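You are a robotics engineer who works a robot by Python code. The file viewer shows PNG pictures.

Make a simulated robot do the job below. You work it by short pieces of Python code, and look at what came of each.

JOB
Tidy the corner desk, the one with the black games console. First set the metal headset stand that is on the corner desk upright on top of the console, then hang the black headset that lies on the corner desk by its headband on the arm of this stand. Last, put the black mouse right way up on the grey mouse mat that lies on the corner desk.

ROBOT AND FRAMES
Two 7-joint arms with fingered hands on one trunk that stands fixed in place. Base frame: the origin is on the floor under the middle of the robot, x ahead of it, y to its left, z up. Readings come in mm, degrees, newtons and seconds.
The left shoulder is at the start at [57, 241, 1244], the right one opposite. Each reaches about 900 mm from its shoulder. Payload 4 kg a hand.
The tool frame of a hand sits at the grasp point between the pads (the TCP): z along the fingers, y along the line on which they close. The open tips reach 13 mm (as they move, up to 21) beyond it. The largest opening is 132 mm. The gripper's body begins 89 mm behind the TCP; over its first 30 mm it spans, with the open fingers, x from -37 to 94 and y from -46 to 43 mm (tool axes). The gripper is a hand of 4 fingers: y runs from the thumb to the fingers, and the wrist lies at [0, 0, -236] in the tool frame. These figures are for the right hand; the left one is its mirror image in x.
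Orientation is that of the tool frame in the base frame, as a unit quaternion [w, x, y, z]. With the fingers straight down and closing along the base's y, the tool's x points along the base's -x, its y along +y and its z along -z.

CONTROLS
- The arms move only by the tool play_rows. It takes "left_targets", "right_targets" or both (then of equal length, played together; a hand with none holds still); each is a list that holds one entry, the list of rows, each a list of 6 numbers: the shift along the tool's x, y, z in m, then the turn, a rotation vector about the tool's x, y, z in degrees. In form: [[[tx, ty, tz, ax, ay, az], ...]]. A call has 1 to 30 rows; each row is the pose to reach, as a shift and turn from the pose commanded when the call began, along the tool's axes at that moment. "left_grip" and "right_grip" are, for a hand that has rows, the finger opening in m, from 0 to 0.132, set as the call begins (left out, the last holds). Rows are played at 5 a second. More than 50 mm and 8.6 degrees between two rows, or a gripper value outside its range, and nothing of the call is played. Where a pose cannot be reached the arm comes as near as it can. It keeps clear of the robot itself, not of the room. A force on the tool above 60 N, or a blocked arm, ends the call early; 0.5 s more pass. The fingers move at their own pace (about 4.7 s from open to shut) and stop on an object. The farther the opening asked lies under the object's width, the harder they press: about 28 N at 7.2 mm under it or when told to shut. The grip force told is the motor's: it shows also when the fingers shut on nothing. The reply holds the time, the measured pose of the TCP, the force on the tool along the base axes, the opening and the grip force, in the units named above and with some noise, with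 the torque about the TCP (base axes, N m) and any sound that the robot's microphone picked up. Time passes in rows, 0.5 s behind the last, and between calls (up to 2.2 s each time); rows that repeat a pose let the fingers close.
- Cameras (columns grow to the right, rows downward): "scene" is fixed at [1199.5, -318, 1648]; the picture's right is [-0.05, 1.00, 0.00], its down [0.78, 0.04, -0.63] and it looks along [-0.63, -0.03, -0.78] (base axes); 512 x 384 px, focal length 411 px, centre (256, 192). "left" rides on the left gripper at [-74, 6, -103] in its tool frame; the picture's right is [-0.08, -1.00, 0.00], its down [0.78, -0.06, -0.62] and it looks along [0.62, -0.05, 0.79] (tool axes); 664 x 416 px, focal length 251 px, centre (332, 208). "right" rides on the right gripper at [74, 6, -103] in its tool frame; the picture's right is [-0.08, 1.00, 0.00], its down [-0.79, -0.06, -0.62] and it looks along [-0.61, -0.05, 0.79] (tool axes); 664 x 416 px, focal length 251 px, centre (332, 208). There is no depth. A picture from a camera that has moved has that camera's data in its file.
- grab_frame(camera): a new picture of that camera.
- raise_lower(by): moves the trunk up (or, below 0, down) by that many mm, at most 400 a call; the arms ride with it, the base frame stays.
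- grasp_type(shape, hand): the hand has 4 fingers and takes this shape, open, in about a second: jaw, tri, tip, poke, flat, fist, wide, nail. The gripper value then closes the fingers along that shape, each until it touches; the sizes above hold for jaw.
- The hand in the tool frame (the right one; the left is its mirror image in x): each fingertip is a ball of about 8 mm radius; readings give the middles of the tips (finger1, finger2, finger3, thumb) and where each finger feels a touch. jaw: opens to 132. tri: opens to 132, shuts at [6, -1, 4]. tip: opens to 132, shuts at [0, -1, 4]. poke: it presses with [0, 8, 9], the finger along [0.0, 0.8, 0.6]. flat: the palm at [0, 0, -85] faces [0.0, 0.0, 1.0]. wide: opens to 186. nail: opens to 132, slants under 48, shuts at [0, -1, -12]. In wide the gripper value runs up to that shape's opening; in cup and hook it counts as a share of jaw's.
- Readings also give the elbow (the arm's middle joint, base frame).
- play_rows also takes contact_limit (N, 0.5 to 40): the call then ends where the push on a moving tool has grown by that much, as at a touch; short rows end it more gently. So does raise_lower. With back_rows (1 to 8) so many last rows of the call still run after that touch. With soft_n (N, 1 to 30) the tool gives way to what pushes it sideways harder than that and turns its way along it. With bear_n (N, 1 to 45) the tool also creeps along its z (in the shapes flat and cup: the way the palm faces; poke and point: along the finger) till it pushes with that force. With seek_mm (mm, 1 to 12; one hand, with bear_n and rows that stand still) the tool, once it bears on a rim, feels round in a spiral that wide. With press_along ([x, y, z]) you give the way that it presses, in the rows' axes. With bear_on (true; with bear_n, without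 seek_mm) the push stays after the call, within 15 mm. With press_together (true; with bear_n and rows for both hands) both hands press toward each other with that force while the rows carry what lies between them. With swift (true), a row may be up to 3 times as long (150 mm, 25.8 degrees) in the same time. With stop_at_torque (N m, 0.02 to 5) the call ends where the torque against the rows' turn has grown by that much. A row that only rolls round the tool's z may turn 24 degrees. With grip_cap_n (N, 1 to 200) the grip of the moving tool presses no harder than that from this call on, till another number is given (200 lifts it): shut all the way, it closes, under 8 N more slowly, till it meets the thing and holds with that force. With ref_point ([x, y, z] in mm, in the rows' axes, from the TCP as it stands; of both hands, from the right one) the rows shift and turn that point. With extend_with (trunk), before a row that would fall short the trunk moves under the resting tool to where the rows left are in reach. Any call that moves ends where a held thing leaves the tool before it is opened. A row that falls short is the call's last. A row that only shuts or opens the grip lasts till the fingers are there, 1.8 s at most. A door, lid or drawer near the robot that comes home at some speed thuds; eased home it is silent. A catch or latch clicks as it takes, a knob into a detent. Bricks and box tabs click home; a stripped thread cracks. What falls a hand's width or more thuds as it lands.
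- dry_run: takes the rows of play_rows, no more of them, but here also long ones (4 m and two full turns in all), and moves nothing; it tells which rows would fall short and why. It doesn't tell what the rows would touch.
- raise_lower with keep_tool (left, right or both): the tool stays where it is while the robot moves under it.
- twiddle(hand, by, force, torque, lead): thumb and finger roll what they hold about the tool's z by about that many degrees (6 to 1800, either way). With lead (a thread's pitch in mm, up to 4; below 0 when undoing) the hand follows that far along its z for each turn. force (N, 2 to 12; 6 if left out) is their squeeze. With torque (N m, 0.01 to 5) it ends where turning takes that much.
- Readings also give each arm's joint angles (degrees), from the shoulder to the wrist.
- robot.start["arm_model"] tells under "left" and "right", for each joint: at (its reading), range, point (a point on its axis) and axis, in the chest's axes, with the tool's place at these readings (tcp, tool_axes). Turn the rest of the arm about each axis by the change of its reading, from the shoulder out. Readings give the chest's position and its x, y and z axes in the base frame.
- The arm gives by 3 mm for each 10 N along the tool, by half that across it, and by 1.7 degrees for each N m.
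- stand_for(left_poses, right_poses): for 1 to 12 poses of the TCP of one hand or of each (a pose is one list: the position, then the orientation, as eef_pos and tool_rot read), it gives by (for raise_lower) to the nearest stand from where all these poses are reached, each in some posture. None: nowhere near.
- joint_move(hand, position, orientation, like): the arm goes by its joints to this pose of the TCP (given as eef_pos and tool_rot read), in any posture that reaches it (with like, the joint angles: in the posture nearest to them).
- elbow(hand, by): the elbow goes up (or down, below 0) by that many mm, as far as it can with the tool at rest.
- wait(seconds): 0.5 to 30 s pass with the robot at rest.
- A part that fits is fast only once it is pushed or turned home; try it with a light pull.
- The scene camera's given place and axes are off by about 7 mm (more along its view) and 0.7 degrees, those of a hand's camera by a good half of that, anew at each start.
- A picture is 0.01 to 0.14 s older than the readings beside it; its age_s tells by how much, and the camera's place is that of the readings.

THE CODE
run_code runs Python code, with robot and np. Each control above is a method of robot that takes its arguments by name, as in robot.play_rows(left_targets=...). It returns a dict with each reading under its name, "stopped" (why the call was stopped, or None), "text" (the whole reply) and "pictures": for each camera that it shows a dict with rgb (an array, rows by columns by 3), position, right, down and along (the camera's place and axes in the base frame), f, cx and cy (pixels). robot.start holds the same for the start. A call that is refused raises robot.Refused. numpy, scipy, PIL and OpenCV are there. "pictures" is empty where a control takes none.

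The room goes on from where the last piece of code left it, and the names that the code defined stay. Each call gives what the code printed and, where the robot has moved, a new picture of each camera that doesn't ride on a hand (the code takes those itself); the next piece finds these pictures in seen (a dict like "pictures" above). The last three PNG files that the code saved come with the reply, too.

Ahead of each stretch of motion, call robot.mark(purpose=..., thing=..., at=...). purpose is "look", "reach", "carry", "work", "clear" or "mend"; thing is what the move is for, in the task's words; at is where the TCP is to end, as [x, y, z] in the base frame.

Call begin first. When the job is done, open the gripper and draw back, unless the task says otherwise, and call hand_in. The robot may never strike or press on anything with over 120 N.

Request:
begin()

```text
The code runs in /workdir/runs/start0.
clock: 0.0
left_eef_pos: [460.5, -8.6, 1138.8]
left_tool_rot: [0.001, 0.0, 1.0, 0.0]
left_contact_force: [-0.7, 0.2, 0.2]
left_wrist_torque: [-0.01, -0.03, 0.0]
left_width: 131.7
left_grip_force: 0.1
left_shape: jaw
left_fingertips: [[-22.5, 74.1, 4.7], [-0.4, 73.7, 5.2], [23.0, 73.8, 4.7], [0.6, -75.5, 3.3]]
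left_joint angles: [128.3, 10.7, 67.0, 94.6, 126.0, 75.1, -18.5]
left_elbow: [337.4, 277.0, 1439.7]
right_eef_pos: [312.3, -429.8, 1111.9]
right_tool_rot: [0.0, 0.0, 1.0, -0.001]
right_contact_force: [0.2, -0.3, 0.0]
right_wrist_torque: [0.01, -0.01, 0.04]
right_width: 131.7
right_grip_force: 0.0
right_shape: jaw
right_fingertips: [[22.5, 73.3, 5.0], [-0.3, 74.5, 5.1], [-22.8, 73.9, 5.1], [0.3, -75.5, 4.1]]
right_joint angles: [149.2, -16.6, -56.8, 130.2, -134.1, 53.7, 8.7]
right_elbow: [248.5, -168.0, 1517.7]
trunk travel left (down, up): [-255.0, 96.0]
chest position: [36.3, 0.3, 1243.9]
chest axes: [[0.9997, -0.0004, -0.0264], [0.0004, 1.0, 0.0], [0.0264, 0.0, 0.9997]]
at 0 s; pictures: scene
```

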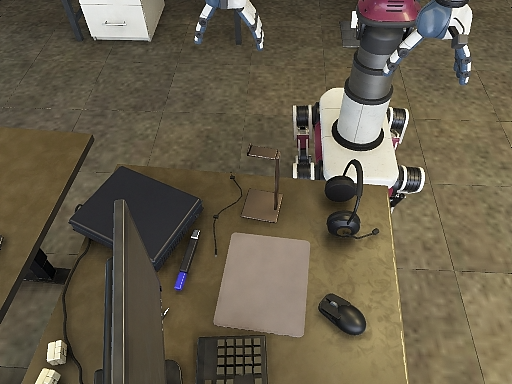

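```python
from PIL import Image
import json
print(robot.start.keys())
print(robot.start['arm_model'])
def save(p,name,scale=1):
    im=Image.fromarray(p['rgb'])
    if scale!=1: im=im.resize((int(im.width*scale),int(im.height*scale)),Image.LANCZOS)
    im.save(name)
P0={}
for c in ['scene','left','right']:
    r=robot.grab_frame(camera=c)
    p=r['pictures'][c]; P0[c]=p
    print({k:v for k,v in p.items() if k!='rgb'})
    save(p,c+'0.png',2.5 if c=='scene' else 2)
```

```text
dict_keys(['stopped', 'text', 'clock', 'left_eef_pos', 'left_tool_rot', 'left_contact_force', 'left_wrist_torque', 'left_width', 'left_grip_force', 'left_shape', 'left_fingertips', 'left_joint angles', 'left_elbow', 'right_eef_pos', 'right_tool_rot', 'right_contact_force', 'right_wrist_torque', 'right_width', 'right_grip_force', 'right_shape', 'right_fingertips', 'right_joint angles', 'right_elbow', 'trunk travel left (down, up)', 'chest position', 'chest axes', 'pictures', 'arm_model'])
{'left': {'at': [128.28, 10.74, 67.01, 94.6, 126.04, 75.1, -18.46], 'range': [[-66.0, 170.0], [-23.0, 147.0], [-147.0, 147.0], [2.0, 144.0], [-164.0, 164.0], [-115.0, 115.0], [-172.0, 172.0]], 'point': [[20.0, 170.2, 0.0], [20.0, 241.2, 0.0], [99.4, 260.4, 62.7], [296.1, 277.6, 202.8], [352.2, 188.1, 195.6], [419.8, -9.3, 142.1], [421.3, -9.3, 87.1]], 'axis': [[0.0, -1.0, 0.0], [-0.6195, 0.0, 0.785], [-0.7712, -0.1863, -0.6087], [0.5132, 0.3837, -0.7677], [-0.3135, 0.9165, 0.2485], [0.948, 0.3172, 0.026], [-0.0275, 0.0002, 0.9996]], 'slides': [False, False, False, False, False, False, False], 'tcp': [426.3, -9.4, -94.2], 'tool_axes': [[-0.9996, -0.0007, -0.0275], [-0.0007, 1.0, -0.0003], [0.0275, -0.0002, -0.9996]]}, 'right': {'at': [149.21, -16.58, -56.81, 130.16, -134.12, 53.72, 8.72], 'range': [[-66.0, 170.0],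 [-23.0, 147.0], [-147.0, 147.0], [2.0, 144.0], [-164.0, 164.0], [-115.0, 115.0], [-172.0, 172.0]], 'point': [[20.0, -170.2, 0.0], [20.0, -241.2, 0.0], [70.5, -211.8, 84.8], [206.4, -167.7, 280.3], [243.2, -257.6, 238.3], [272.6, -429.3, 111.6], [274.1, -429.3, 56.6]], 'axis': [[0.0, -1.0, 0.0], [0.8591, 0.0, -0.5118], [0.4905, 0.2854, 0.8234], [0.639, 0.5246, -0.5625], [0.1365, -0.797, -0.5883], [0.9883, 0.1504, 0.0255], [0.0258, -0.0002, -0.9997]], 'slides': [False, False, False, False, False, False, False], 'tcp': [278.7, -429.3, -124.7], 'tool_axes': [[-0.9997, 0.0012, -0.0258], [0.0012, 1.0, -0.0001], [0.0258, -0.0002, -0.9997]]}}
{'position': array([1199.5, -318. , 1648. ]), 'right': array([-0.046 ,  0.9989,  0.    ]), 'down': array([ 0.7757,  0.0357, -0.6301]), 'along': array([-0.6294, -0.029 , -0.7765]), 'f': 410.9, 'cx': 256.0, 'cy': 192.0, 'age_s': 0.091}
{'position': array([ 534.9,   -4.7, 1242.1]), 'right': array([ 7.71e-02, -9.97e-01,  8.00e-04]), 'down': array([-0.7852, -0.0602,  0.6163]), 'along': array([-0.6144, -0.0481, -0.7875]), 'f': 250.8, 'cx': 332.0, 'cy': 208.0, 'age_s': 0.076}
{'position': array([ 236.2, -421.9, 1215.5]), 'right': array([ 0.0786,  0.9969, -0.0011]), 'down': array([ 0.7855, -0.0612,  0.6157]), 'along': array([ 0.6137, -0.0493, -0.788 ]), 'f': 250.8, 'cx': 332.0, 'cy': 208.0, 'age_s': 0.101}
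at 0 s; pictures: scene0.png, left0.png, right0.png
```

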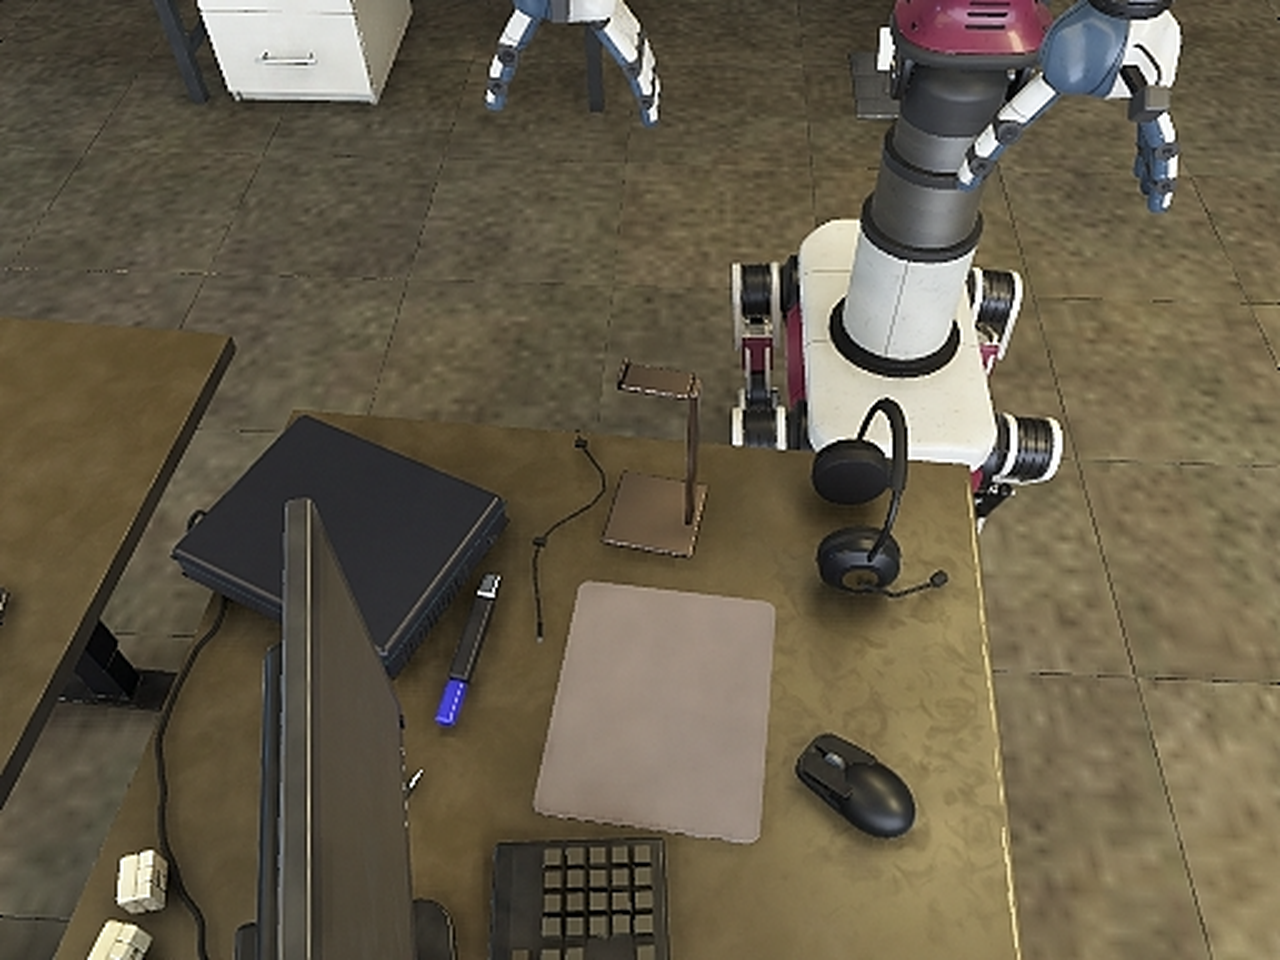

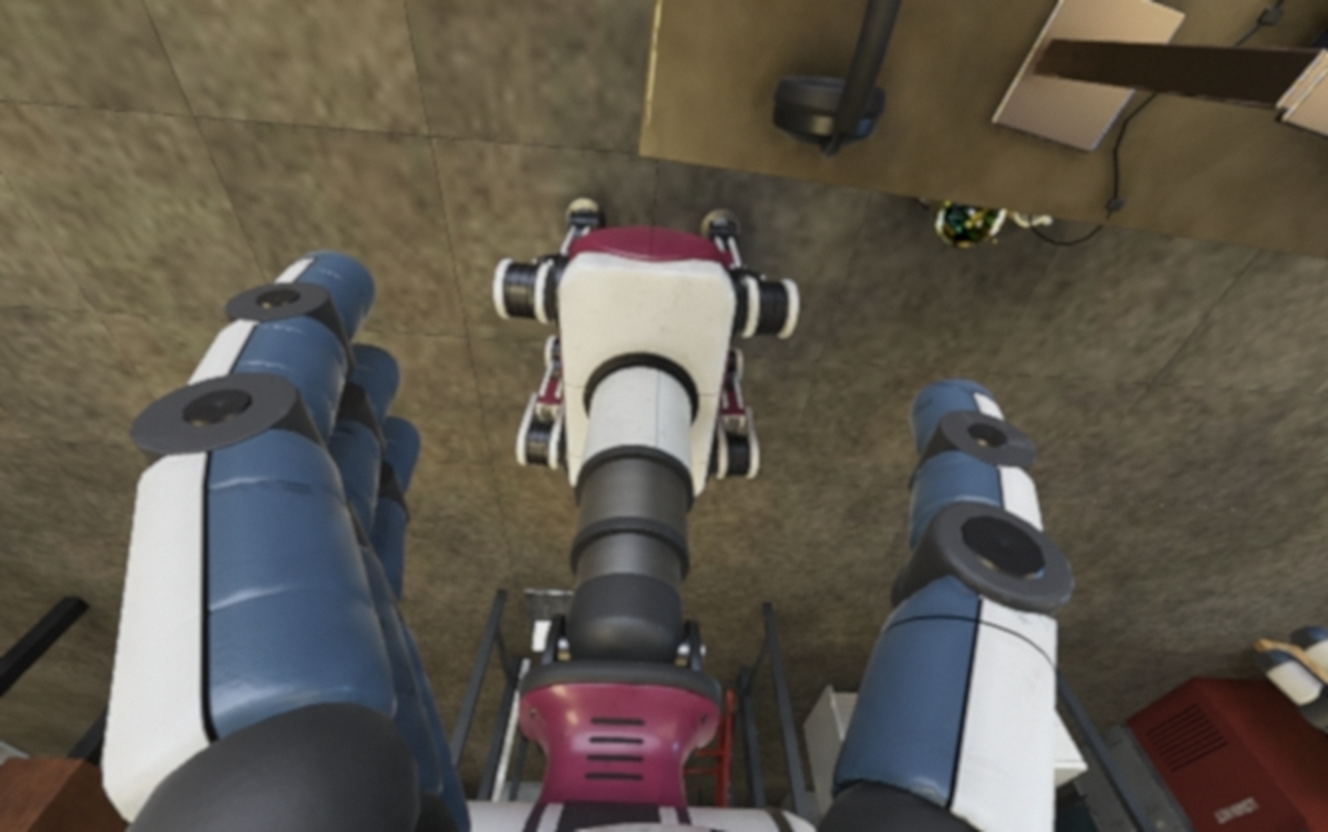

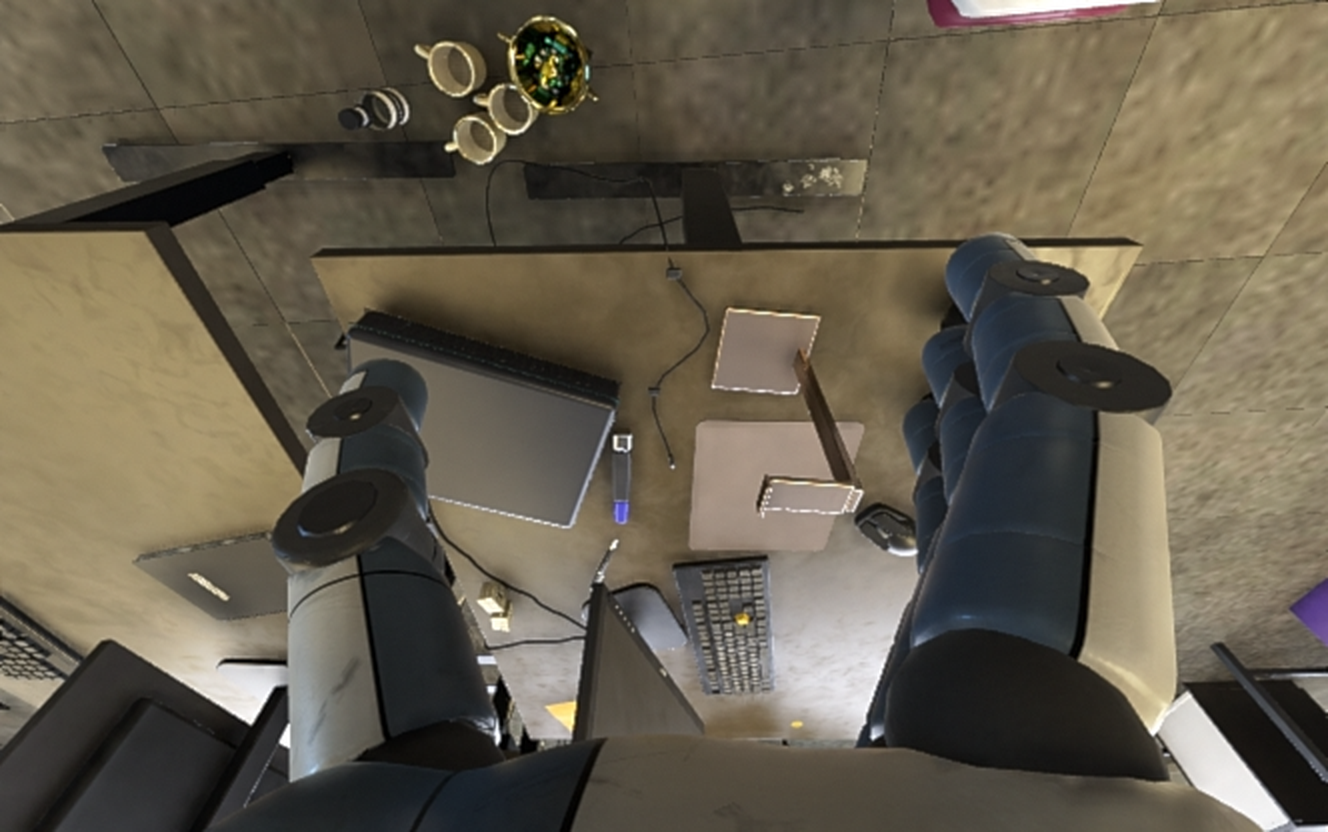

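```python
from PIL import ImageDraw
def crop(p,box,name,scale=8,grid=10,gamma=1.0,marks=None):
    x0,y0,x1,y1=box
    a=p['rgb']
    if gamma!=1: a=(255*(a/255.)**gamma).astype(np.uint8)
    im=Image.fromarray(a).crop(box).resize((int((x1-x0)*scale),int((y1-y0)*scale)),Image.BICUBIC)
    d=ImageDraw.Draw(im)
    if grid:
        for x in range((x0//grid+1)*grid,x1,grid):
            d.line([((x-x0)*scale,0),((x-x0)*scale,8)],fill=(255,255,0)); d.text(((x-x0)*scale+2,8),str(x),fill=(255,255,0))
        for y in range((y0//grid+1)*grid,y1,grid):
            d.line([(0,(y-y0)*scale),(8,(y-y0)*scale)],fill=(255,255,0)); d.text((10,(y-y0)*scale-4),str(y),fill=(255,255,0))
        for x in range((x0//grid+1)*grid,x1,grid):
            for y in range((y0//grid+1)*grid,y1,grid):
                d.point([((x-x0)*scale,(y-y0)*scale)],fill=(0,255,255))
                d.ellipse([(x-x0)*scale-1,(y-y0)*scale-1,(x-x0)*scale+1,(y-y0)*scale+1],fill=(0,255,255))
    if marks is not None:
        for (u,v) in marks:
            d.ellipse([(u-x0)*scale-2,(v-y0)*scale-2,(u-x0)*scale+2,(v-y0)*scale+2],fill=(255,0,0))
    im.save(name)
def ray(p,u,v):
    d=np.array(p['along'])+np.array(p['right'])*(u-p['cx'])/p['f']+np.array(p['down'])*(v-p['cy'])/p['f']
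    return np.array(p['position'],float),d/np.linalg.norm(d)
def onz(p,u,v,z):
    o,d=ray(p,u,v); return o+d*(z-o[2])/d[2]
def proj(p,X):
    X=np.array(X,float)-p['position']
    z=X@p['along']
    return np.stack([p['cx']+p['f']*(X@p['right'])/z,p['cy']+p['f']*(X@p['down'])/z],-1)
def tri(*obs):
    A=np.zeros((3,3));b=np.zeros(3);R=[]
    for p,u,v in obs:
        o,d=ray(p,u,v);M=np.eye(3)-np.outer(d,d);A+=M;b+=M@o;R.append((o,M))
    X=np.linalg.solve(A,b)
    return X.round(1),[round(float(np.linalg.norm(M@(X-o))),1) for o,M in R]
def avg(cam,n=6):
    ps=[robot.grab_frame(camera=cam)['pictures'][cam] for i in range(n)]
    p=dict(ps[-1]); p['rgb']=np.mean([q['rgb'].astype(float) for q in ps],0).round().astype(np.uint8)
    for k in ['position','right','down','along']: p[k]=np.mean([q[k] for q in ps],0)
    return p
print(robot.grab_frame(camera='scene')['text'])
crop(P0['scene'],(205,135,315,245),'a.png',9)
crop(P0['right'],(335,140,445,280),'b.png',8)
crop(P0['left'],(480,0,664,120),'c.png',6)
```

```text
taken
at 0 s; pictures: a.png, b.png, c.png
```

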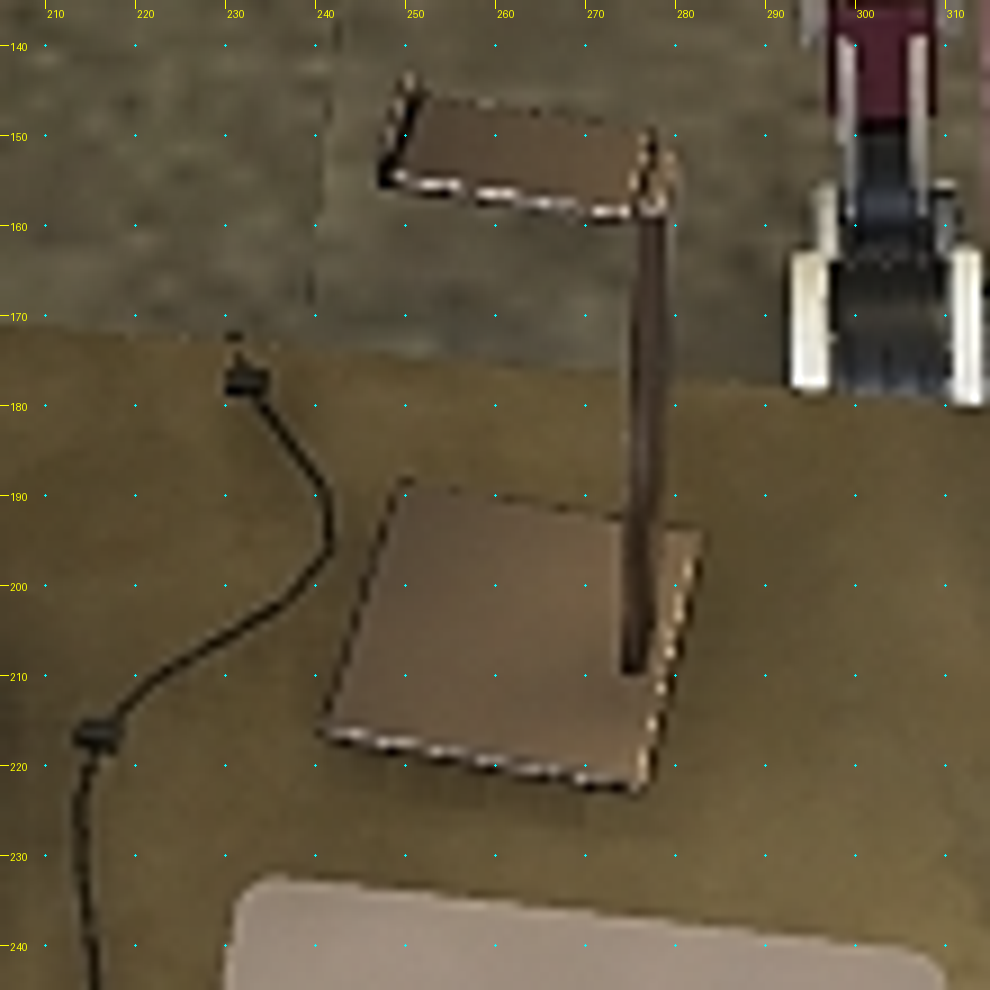

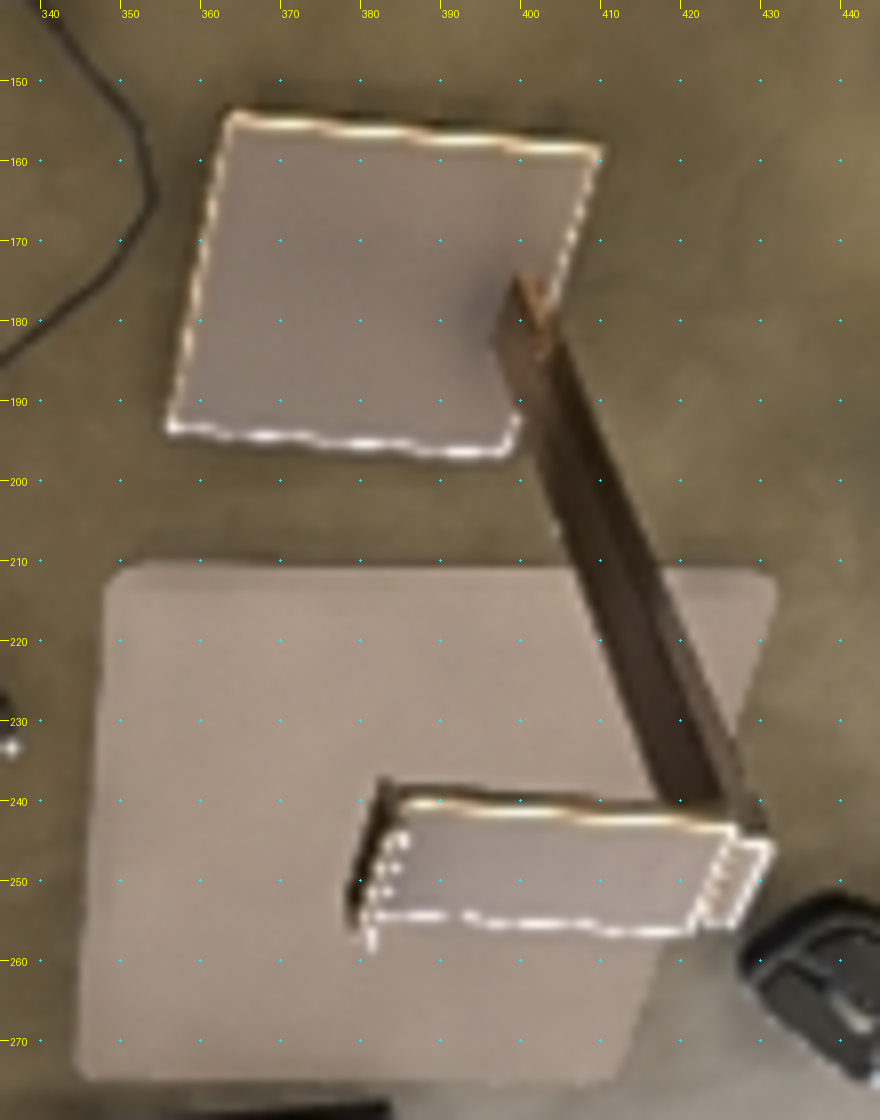

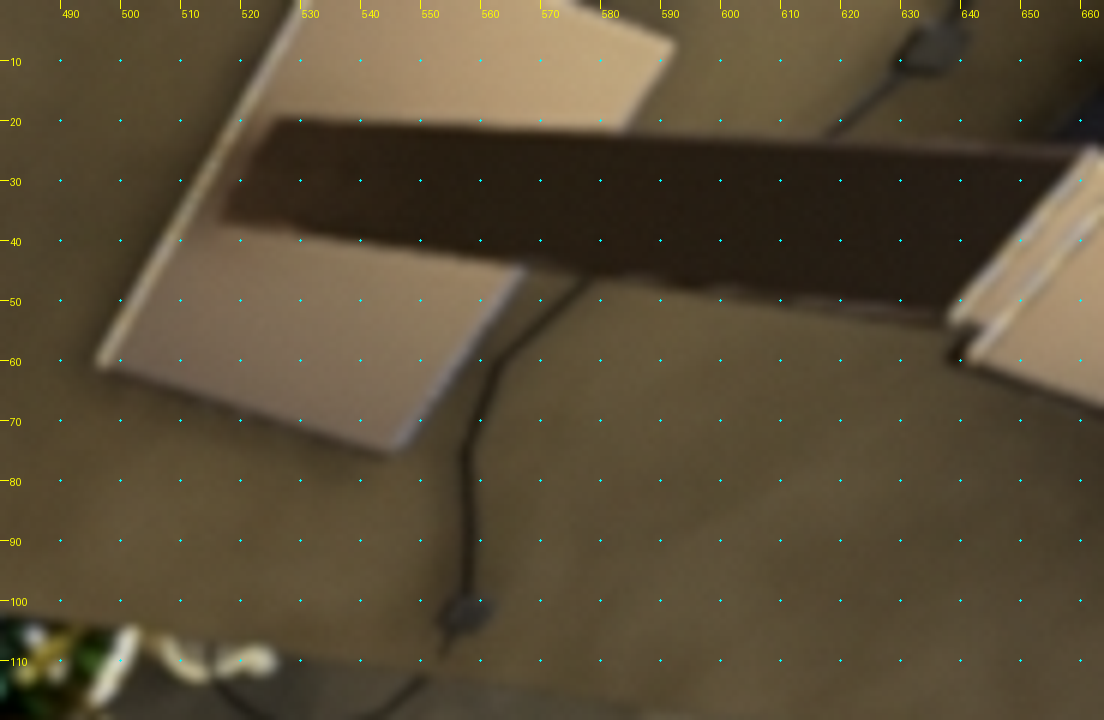

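```python
S,L,Rr=P0['scene'],P0['left'],P0['right']
print('base near -y',tri((S,249.3,188.3),(Rr,363.5,154.5),(L,546,76)))
print('base near +y',tri((S,283,194),(Rr,410,158.5),(L,496.5,61)))
print('base far -y',tri((S,240.7,216.5),(Rr,356,193.5),(L,592.5,7)))
print('base far +y',tri((S,276.5,222.3),(Rr,398.5,197)))
print('clip1',tri((S,232.3,177.3),(Rr,336.5,136.5),(L,557.5,102)))
print('clip2',tri((S,215.5,216.7),(Rr,327,195.5),(L,635.5,8)))
print('arm near tip',tri((S,251.5,145.5),(Rr,385,240)))
print('arm far tip',tri((S,248.5,154.5),(Rr,381.5,254.3)))
print('arm near root',tri((S,277,149.5),(Rr,427,243),(L,641.5,60)))
print('arm far root',tri((S,275.5,158.5),(Rr,421.5,256.5)))
print('post top near',tri((S,280,151.5),(Rr,431.5,245.5),(L,638,53)))
print('post top far',tri((S,278.5,158.5),(Rr,426.5,255.5),(L,661,24.5)))
print('mat',tri((S,232,232),(Rr,348.5,210.5)),tri((S,310.5,241),(Rr,433,211)),tri((S,213,324),(Rr,344,275)),tri((S,304,338),(Rr,412,275)))
print('desk corner +y',tri((S,388,186),(Rr,570,122.5),(L,320.5,77)))
print('desk corner -y',tri((S,117,164),(Rr,156,129)))
crop(S,(305,145,395,255),'a.png',10,gamma=0.6)
crop(S,(55,150,225,300),'b.png',7,gamma=0.7)
crop(Rr,(150,140,360,380),'c.png',5,gamma=0.7)
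```

```text
base near -y (array([ 469.3, -375.9,  759.7]), [5.6, 6.5, 8.3])
base near +y (array([ 485.1, -281.6,  758.2]), [6.1, 5.9, 7.2])
base far -y (array([ 564.5, -392.5,  756.2]), [4.6, 6.1, 7.4])
base far +y (array([ 576. , -295.5,  753.6]), [3.0, 3.0])
clip1 (array([ 428.8, -426.7,  756.8]), [5.4, 6.3, 8.1])
clip2 (array([ 567.3, -458.9,  754.7]), [3.9, 7.0, 8.6])
arm near tip (array([ 500. , -363.7,  959.1]), [2.7, 2.7])
arm far tip (array([ 530. , -368.3,  959.4]), [1.9, 1.9])
arm near root (array([ 516.2, -303.5,  961.5]), [4.1, 5.3, 6.0])
arm far root (array([ 540.4, -306. ,  959.1]), [2.8, 2.8])
post top near (array([ 521.8, -296.1,  961.1]), [3.8, 4.9, 5.5])
post top far (array([ 544.1, -299.4,  960.6]), [3.9, 4.9, 5.3])
mat (array([ 608.9, -410.2,  750.1]), [2.4, 2.4]) (array([ 627.5, -207.9,  748.7]), [3.8, 3.8]) (array([ 854.8, -432.7,  748.9]), [2.6, 2.6]) (array([ 875.9, -229.5,  745.3]), [2.1, 2.1])
desk corner +y (array([437.3,  13.6, 748.4]), [9.8, 5.6, 7.3])
desk corner -y (array([ 383.9, -769.2,  749.9]), [0.9, 0.9])
at 0 s; pictures: a.png, b.png, c.png
```

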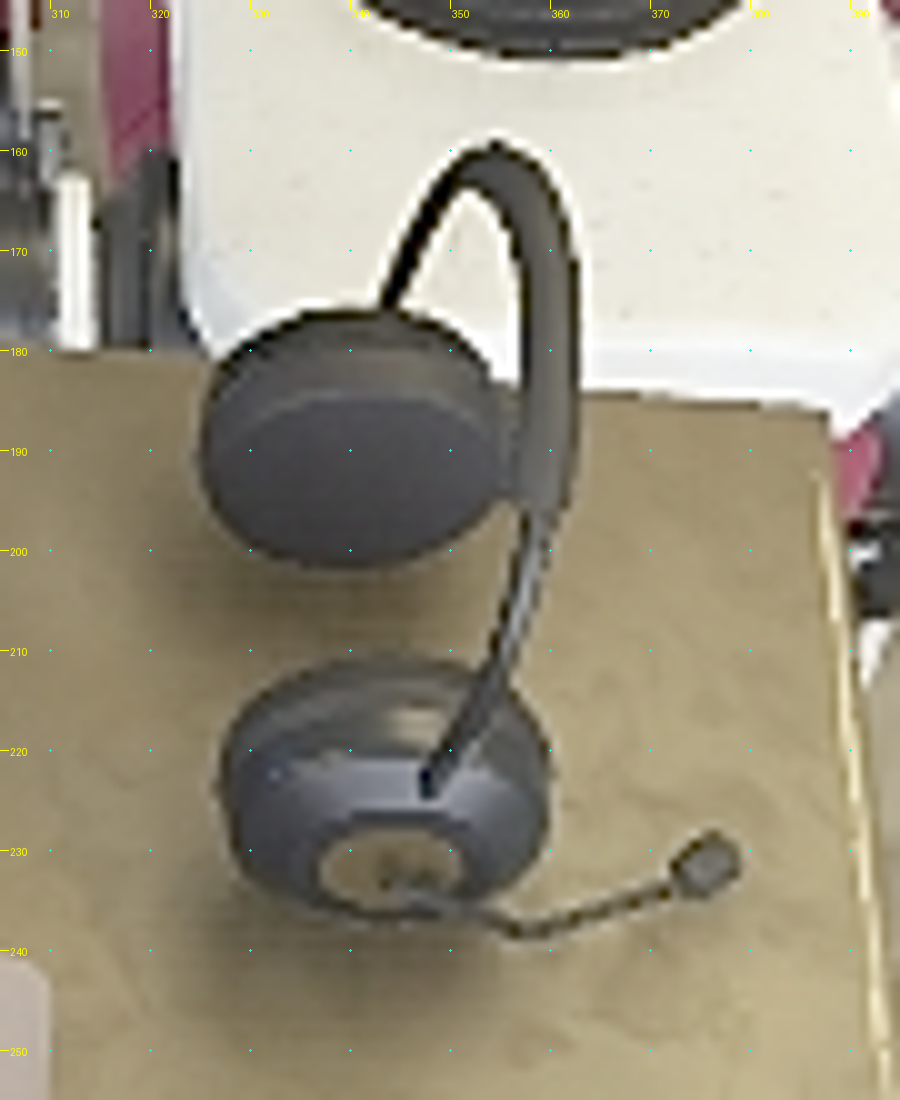

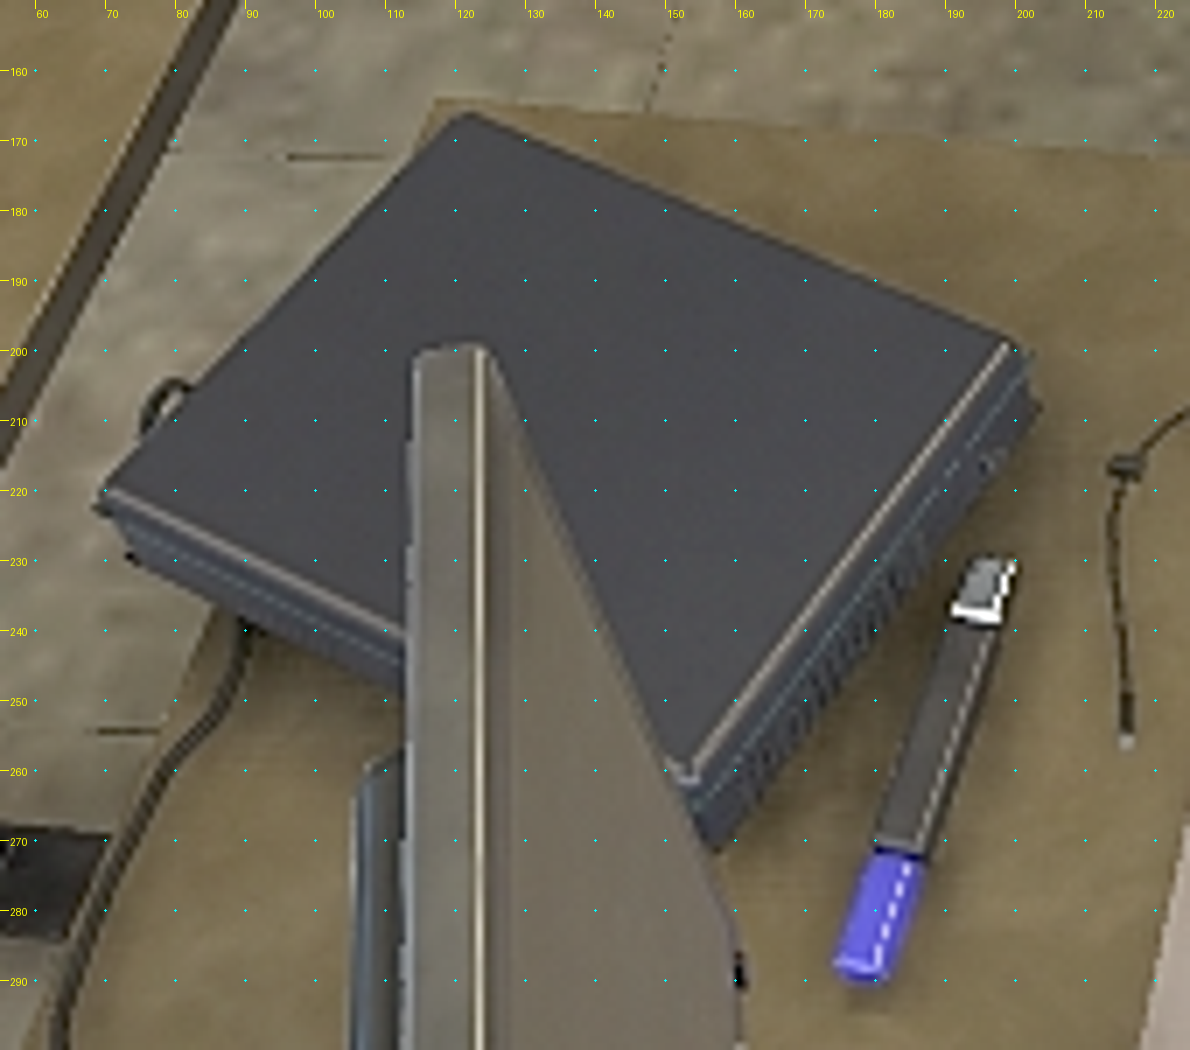

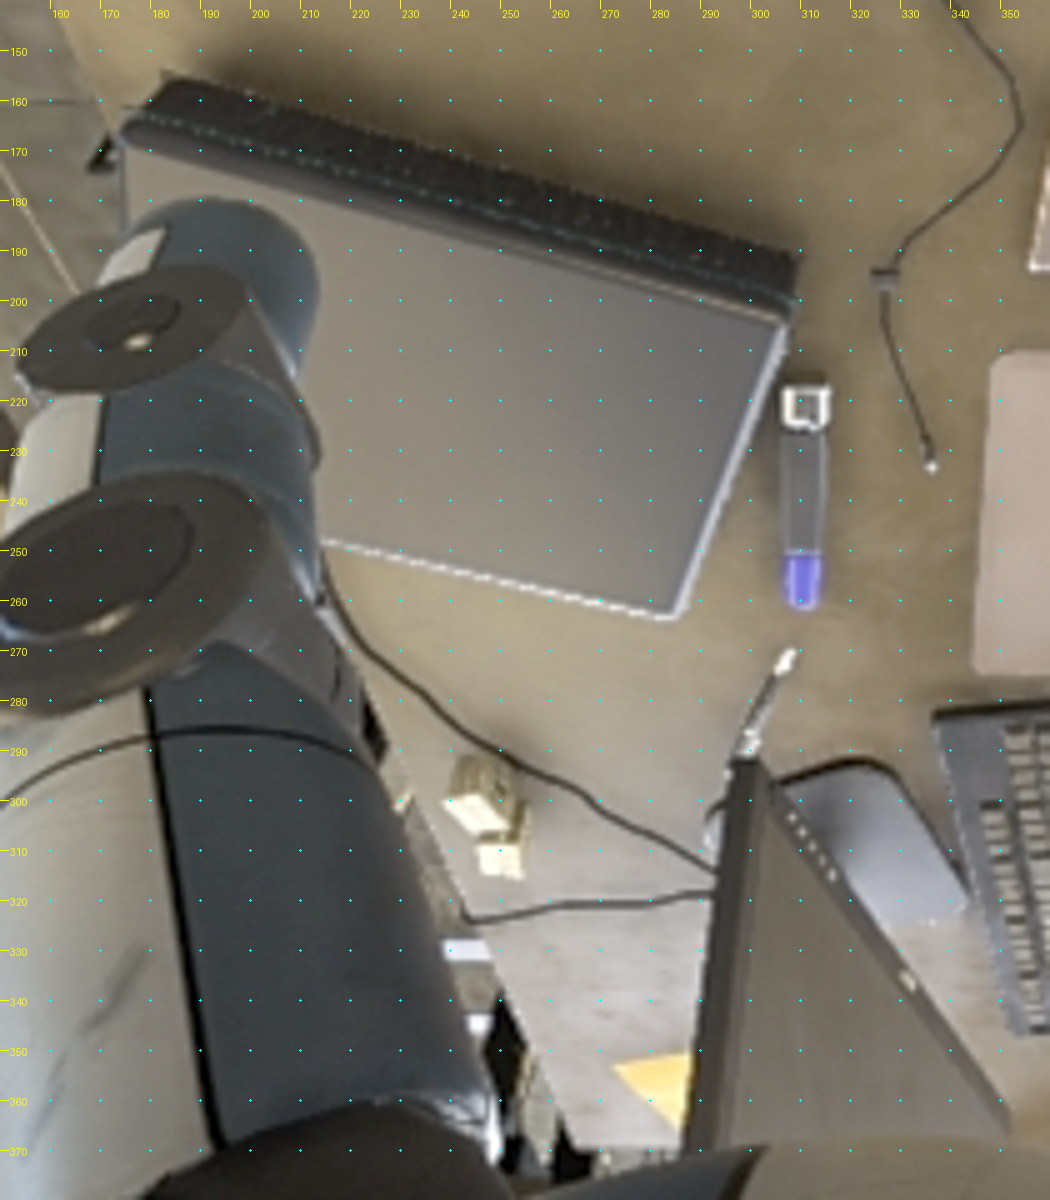

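```python
crop(S,(180,0,490,100),'a.png',4.5,gamma=0.8)
crop(L,(300,0,470,110),'b.png',7,gamma=0.6)
crop(S,(200,220,400,384),'c.png',6,gamma=0.7)
```

```text
at 0 s; pictures: a.png, b.png, c.png
```

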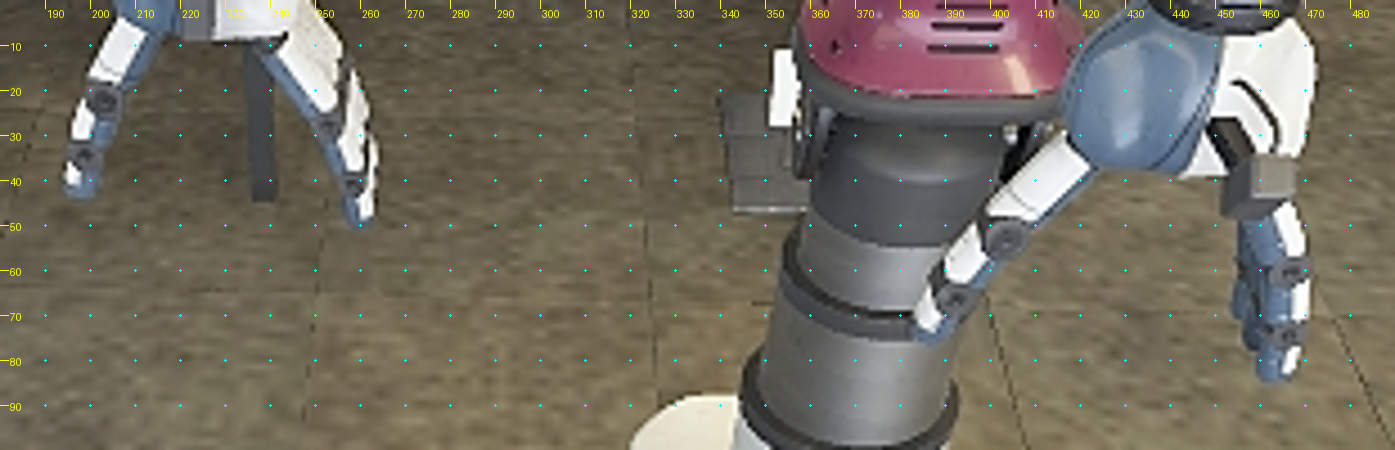

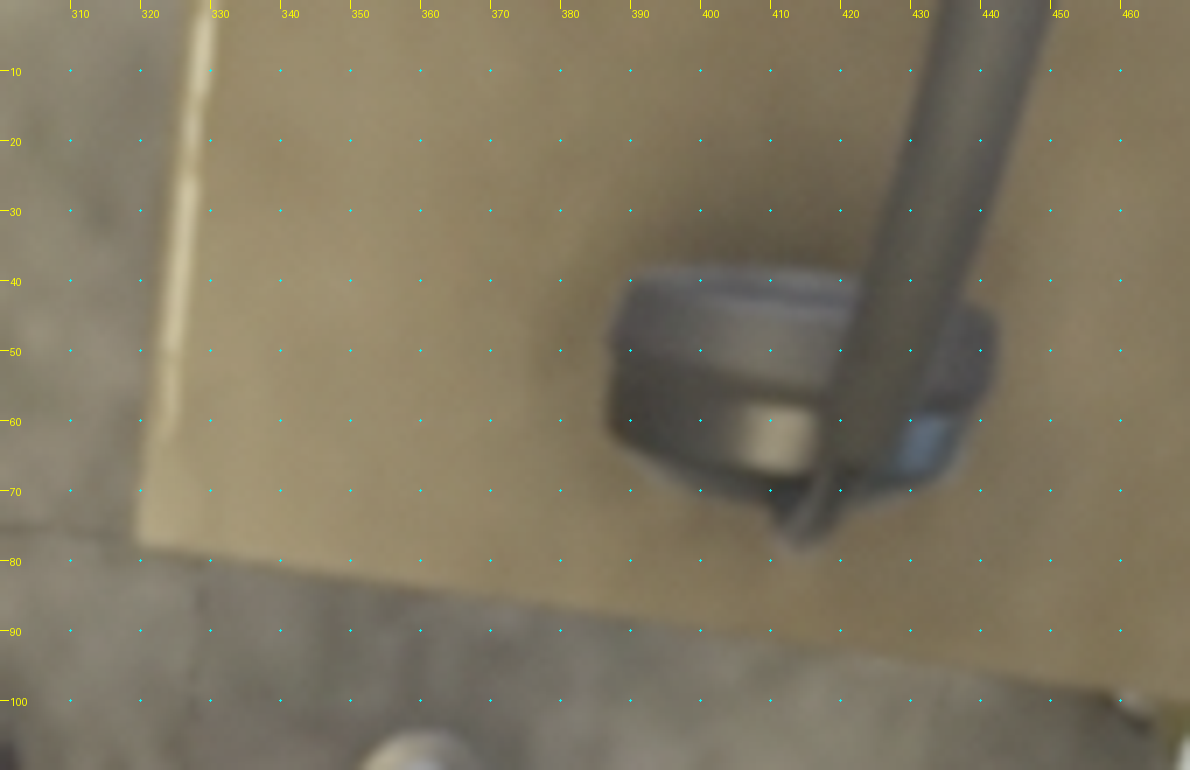

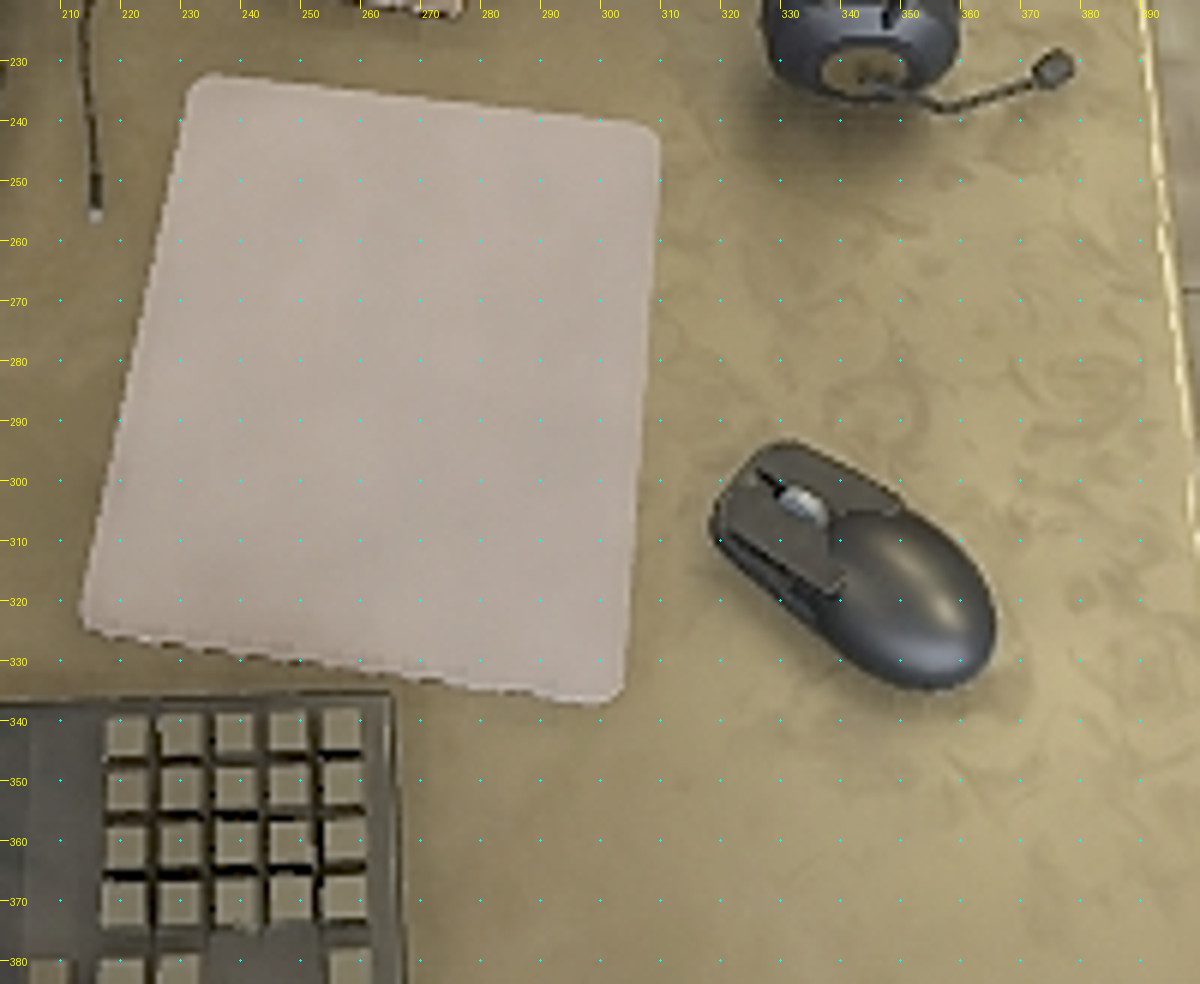

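```python
from scipy.spatial.transform import Rotation as Rot, Slerp
from scipy.optimize import least_squares
def q2R(q): return Rot.from_quat([q[1],q[2],q[3],q[0]]).as_matrix()
def R2q(R):
    q=Rot.from_matrix(R).as_quat(); return [float(q[3]),float(q[0]),float(q[1]),float(q[2])]
for c in P0: P0[c]['cam']=c
def corr(p,x):
    R=np.stack([p['right'],p['down'],p['along']],1)
    q=dict(p); q['position']=p['position']+R@x[:3]
    R2=R@Rot.from_rotvec(np.radians(x[3:6])).as_matrix()
    q['right'],q['down'],q['along']=R2.T
    return q
def tips(r,h):
    return np.array(r[h+'_eef_pos'])+np.array(r[h+'_fingertips'])@q2R(r[h+'_tool_rot']).T
tl,tr=tips(robot.start,'left'),tips(robot.start,'right')
print(proj(S,tl),proj(S,tr),proj(L,tl),proj(Rr,tr),sep='\n')
PTS={
'b1':([(S,249.3,188.3),(Rr,363.5,154.5),(L,546,76)],'base'),
'b2':([(S,283,194),(Rr,410,158.5),(L,496.5,61)],'base'),
'b3':([(S,240.7,216.5),(Rr,356,193.5),(L,592.5,7)],'base'),
'b4':([(S,276.5,222.3),(Rr,398.5,197)],'base'),
'c1':([(S,232.3,177.3),(Rr,336.5,136.5),(L,557.5,102)],None),
'c2':([(S,215.5,216.7),(Rr,327,195.5),(L,635.5,8)],None),
'plug':([(S,215.8,255.7),(Rr,336.3,233.3)],None),
'ant':([(S,251.5,145.5),(Rr,385,240)],'arm'),
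'aft':([(S,248.5,154.5),(Rr,381.5,254.3)],'arm'),
'anr':([(S,277,149.5),(Rr,427,243),(L,641.5,60)],'arm'),
'afr':([(S,275.5,158.5),(Rr,421.5,256.5)],'arm'),
'ptn':([(S,280,151.5),(Rr,431.5,245.5),(L,638,53)],None),
'ptf':([(S,278.5,158.5),(Rr,426.5,255.5),(L,661,24.5)],None),
'm1':([(S,231.7,231.7),(Rr,348.3,210)],'mat'),
'm2':([(S,310.5,240.8),(Rr,433,211)],'mat'),
'm3':([(S,212.7,325),(Rr,344,275)],'mat'),
'm4':([(S,303.7,337.8),(Rr,412,275.3)],'mat'),
'd1':([(S,388,186),(Rr,570,122.5),(L,319.5,77.5)],'desk'),
'd2':([(S,117,164),(Rr,156,129)],'desk'),
'k1':([(S,121.5,165.8),(Rr,175,168.5)],'con'),
'k2':([(S,199,199),(Rr,306.5,205)],'con'),
'k3':([(S,153.3,261),(Rr,285,263.5)],'con'),
}
KNOWN=[(S,tl[3],387.5,72.3),(S,tl[0],463.3,80.7),(S,tr[3],198,40.5),(S,tr[2],260,47.3)]
CAMS=['scene','left','right']
def BA(verbose=True):
    global CX,BX
    names=list(PTS); planes=sorted({v[1] for v in PTS.values() if v[1]})
    X0=np.concatenate([tri(*PTS[n][0])[0] for n in names])
    z0=[np.mean([tri(*PTS[n][0])[0][2] for n in names if PTS[n][1]==pl]) for pl in planes]
    def res(x):
        cx={c:x[6*i:6*i+6] for i,c in enumerate(CAMS)}
        zs=dict(zip(planes,x[18:18+len(planes)])); X=x[18+len(planes):].reshape(-1,3)
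        out=[cx['scene']/np.array([4,4,8,.4,.4,.4]),cx['left']/np.array([2.3,2.3,3,.25,.25,.25]),cx['right']/np.array([2.3,2.3,3,.25,.25,.25])]
        cache={}
        def g(p):
            if id(p) not in cache: cache[id(p)]=corr(p,cx[p['cam']])
            return cache[id(p)]
        for n,Xi in zip(names,X):
            for p,u,v in PTS[n][0]: out.append((proj(g(p),Xi)-[u,v])/0.6)
            if PTS[n][1]: out.append([(Xi[2]-zs[PTS[n][1]])/0.5])
        for p,Xi,u,v in KNOWN: out.append((proj(g(p),Xi)-[u,v])/(0.8 if p['cam']=='scene' else 3))
        return np.concatenate(out)
    s=least_squares(res,np.concatenate([np.zeros(18),z0,X0]),loss='soft_l1',f_scale=2)
    x=s.x; CX={c:x[6*i:6*i+6] for i,c in enumerate(CAMS)}
    BX=dict(zip(names,x[18+len(planes):].reshape(-1,3)))
    if verbose:
        print({c:v.round(2) for c,v in CX.items()}); print(dict(zip(planes,x[18:18+len(planes)].round(1))))
        for n in names: print(n,BX[n].round(1),[(proj(C(p),BX[n])-[u,v]).round(1).tolist() for p,u,v in PTS[n][0]])
        for p,Xi,u,v in KNOWN: print((proj(C(p),Xi)-[u,v]).round(1))
def C(p): return corr(p,CX[p['cam']])
BA()
```

```text
[[459.79123849  85.0627298 ]
 [456.66238169  78.76300835]
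 [453.8949571   71.90824998]
 [384.3838653   75.721737  ]]
[[257.39662624  40.70100941]
 [257.47980067  45.95475033]
 [256.8059408   51.23342913]
 [194.87847692  43.73266022]]
[[168.34189152 141.68936829]
 [183.77142571 182.48959845]
 [195.0749631  218.05309655]
 [469.34147958 204.18934434]]
[[483.1365035  145.27042012]
 [472.55845923 186.51842666]
 [461.02768455 219.61029746]
 [189.21587616 205.08693261]]
{'scene': array([ 1.06, -0.45, -1.92, -0.51, -0.47,  0.03]), 'left': array([-0.58, -1.09,  1.5 , -0.13, -0.61,  0.  ]), 'right': array([-2.98,  1.18, -1.01, -0.19,  0.01,  0.  ])}
{'arm': np.float64(956.0), 'base': np.float64(748.3), 'con': np.float64(797.7), 'desk': np.float64(739.8), 'mat': np.float64(745.3)}
b1 [ 471.3 -380.2  748.5] [[-0.4, 0.1], [-0.3, 0.3], [-0.6, -0.0]]
b2 [ 487.3 -284.1  748.4] [[-0.2, 0.1], [0.0, 0.0], [-0.1, 0.0]]
b3 [ 567.  -396.   748.1] [[0.1, -0.5], [0.3, 0.2], [0.2, 0.0]]
b4 [ 583.5 -299.7  748.4] [[0.1, 0.1], [-0.1, -0.1]]
c1 [ 430.  -431.5  745. ] [[-0.2, 0.2], [0.1, 0.1], [-0.0, 0.2]]
c2 [ 570.5 -463.9  745.2] [[0.0, 0.0], [-0.3, 0.6], [-0.2, 0.1]]
plug [ 689.8 -449.8  746.2] [[-0.0, -0.0], [0.0, -0.0]]
ant [ 507.2 -368.   955.9] [[-0.2, -0.2], [0.2, 0.1]]
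aft [ 537.8 -372.2  956. ] [[0.2, 0.0], [-0.1, -0.0]]
anr [ 518.3 -306.1  956.1] [[0.3, -0.1], [-0.3, 0.2], [-0.1, -0.0]]
afr [ 547.8 -309.6  956. ] [[0.0, 0.0], [-0.0, -0.0]]
ptn [ 523.6 -298.4  955.8] [[0.5, -0.3], [-0.2, -0.3], [0.1, -0.1]]
ptf [ 546.  -301.8  955. ] [[0.4, -0.1], [0.0, -0.5], [0.2, -0.1]]
m1 [ 615.8 -416.   745.3] [[0.1, -0.1], [-0.1, 0.1]]
m2 [ 634.5 -211.8  745.3] [[-0.1, 0.0], [0.1, 0.0]]
m3 [ 865.6 -437.5  745.3] [[-0.2, 0.1], [0.3, -0.2]]
m4 [ 884.1 -233.8  745.3] [[0.2, -0.0], [-0.3, 0.0]]
d1 [438.9  14.9 739.8] [[-0.3, 0.4], [0.5, -0.1], [0.3, -0.1]]
d2 [ 389.4 -780.7  739.9] [[0.4, 0.4], [-0.3, 0.0]]
k1 [ 446.5 -739.4  797.8] [[-0.5, 0.1], [0.3, -0.3]]
k2 [ 552.9 -504.5  797.7] [[0.2, 0.1], [-0.1, -0.0]]
k3 [ 739.1 -586.9  797.6] [[0.1, -0.2], [-0.1, 0.4]]
[ 0.  -0.4]
[0.1 0.4]
[-0.3 -0.2]
[-0.4  0.3]
at 0 s; pictures: none, as the robot has not moved
```

```python
Sc,Lc,Rc=C(S),C(L),C(Rr)
print('post foot L',onz(Lc,516,37,748.3).round(1),onz(Lc,526,19.5,748.3).round(1))
print('post foot R',onz(Rc,399.5,174,748.3).round(1),onz(Rc,402.5,174,748.3).round(1),onz(Rc,396.5,183,748.3).round(1))
print('post foot S',onz(Sc,274,209.7,748.3).round(1),onz(Sc,277,210,748.3).round(1))
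print('k4',onz(Sc,69.5,219.5,797.7).round(1))
print('monitor low',tri((Sc,160,283),(Rc,302,291)))
for z in (1100,1150,1200): print(onz(Sc,124,200,z).round(0))
print('near cup',tri((Sc,340.5,189),(Lc,414,54)))
print('far cup',onz(Sc,343.5,224,782).round(1))
print('mouse',[onz(Sc,u,v,z).round(1) for u,v,z in [(323,298,755),(361,331,752),(343,315,762),(333.5,303.5,775)]])
# band: intersect scene rays with left-picture centre line
o1,d1=ray(Lc,423,65);o2,d2=ray(Lc,441,0);n=np.cross(d1,d2)
for u,v in [(343.8,176),(346,171),(349,165),(352,161.7),(355,161.5),(358,165),(360,172),(360.2,182),(359.8,192),(359,197),(357,205),(354,213),(348,223)]:
    o,d=ray(Sc,u,v); t=(o1-o)@n/(d@n); print((u,v),(o+t*d).round(1))
def Rtool(az,pitch,up=1):
    # az: heading of the fingers, pitch: degrees below horizontal; up=1 -> tool x up
    a,p=np.radians([az,pitch])
    z=np.array([np.cos(a)*np.cos(p),np.sin(a)*np.cos(p),-np.sin(p)])
    y=up*np.array([np.sin(a),-np.cos(a),0]); return np.stack([np.cross(y,z),y,z],1)
for nm,p,R in [('stand',[534,-303,870],Rtool(-9.5,5)),('stand dn',[534,-303,880],Rtool(-9.5,5,-1)),('place',[590,-610,927],Rtool(-24,5)),('hs',[520,-112,890],Rtool(-3,45)),('hang',[530,-640,1010],Rtool(-24,45)),('hangv',[570,-650,1020],Rtool(-24,90)),('mouse',[840,-130,765],Rtool(45,45)),('mouse',[840,-130,765],Rtool(45,60)),('mouse',[840,-130,765],Rtool(45,90)),('mouse',[840,-130,765],Rtool(10,50))]:
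    r=robot.stand_for(right_poses=[list(p)+R2q(R)]); print(nm,r['text'])
```

```text
post foot L [ 522.3 -299.6  748.3] [ 545.2 -303.3  748.3]
post foot R [ 522.5 -302.5  748.3] [ 523.  -296.1  748.3] [ 545.  -307.1  748.3]
post foot S [ 542.2 -307.5  748.3] [ 542.9 -299.3  748.3]
k4 [ 632.6 -823.2  797.7]
monitor low (array([ 810.8, -550.3,  831.6]), [0.2, 0.2])
[ 790. -565. 1100.]
[ 828. -542. 1150.]
[ 865. -520. 1200.]
near cup (array([ 491.4, -130.7,  785.5]), [0.8, 0.8])
far cup [ 603.6 -130.6  782. ]
mouse [array([ 793.8, -188.8,  755. ]), array([ 865.6, -108.9,  752. ]), array([ 835.1, -147.3,  762. ]), array([ 814.8, -168.9,  775. ])]
(343.8, 176) [ 496.7 -131.1  844.5]
(346, 171) [ 490.3 -126.9  856.9]
(349, 165) [ 484.2 -121.5  873.4]
(352, 161.7) [ 486.3 -116.7  888.3]
(355, 161.5) [ 497.6 -112.7  901.4]
(358, 165) [ 519.1 -109.6  912.3]
(360, 172) [ 545.9 -108.6  917.2]
(360.2, 182) [ 573.7 -110.4  913.4]
(359.8, 192) [ 598.9 -112.8  907.4]
(359, 197) [ 609.4 -114.7  902.1]
(357, 205) [ 624.1 -118.7  890.7]
(354, 213) [ 635.9 -123.9  875.3]
(348, 223) [ 644.3 -133.5  846. ]
stand by: 0.0
stand dn by: 0.0
place by: 0.0
hs by: 0.0
hang by: 0.0
hangv by: -200.0
mouse by: -200.0
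mouse by: -200.0
mouse by: None
mouse by: -200.0
at 0 s; pictures: scene
```

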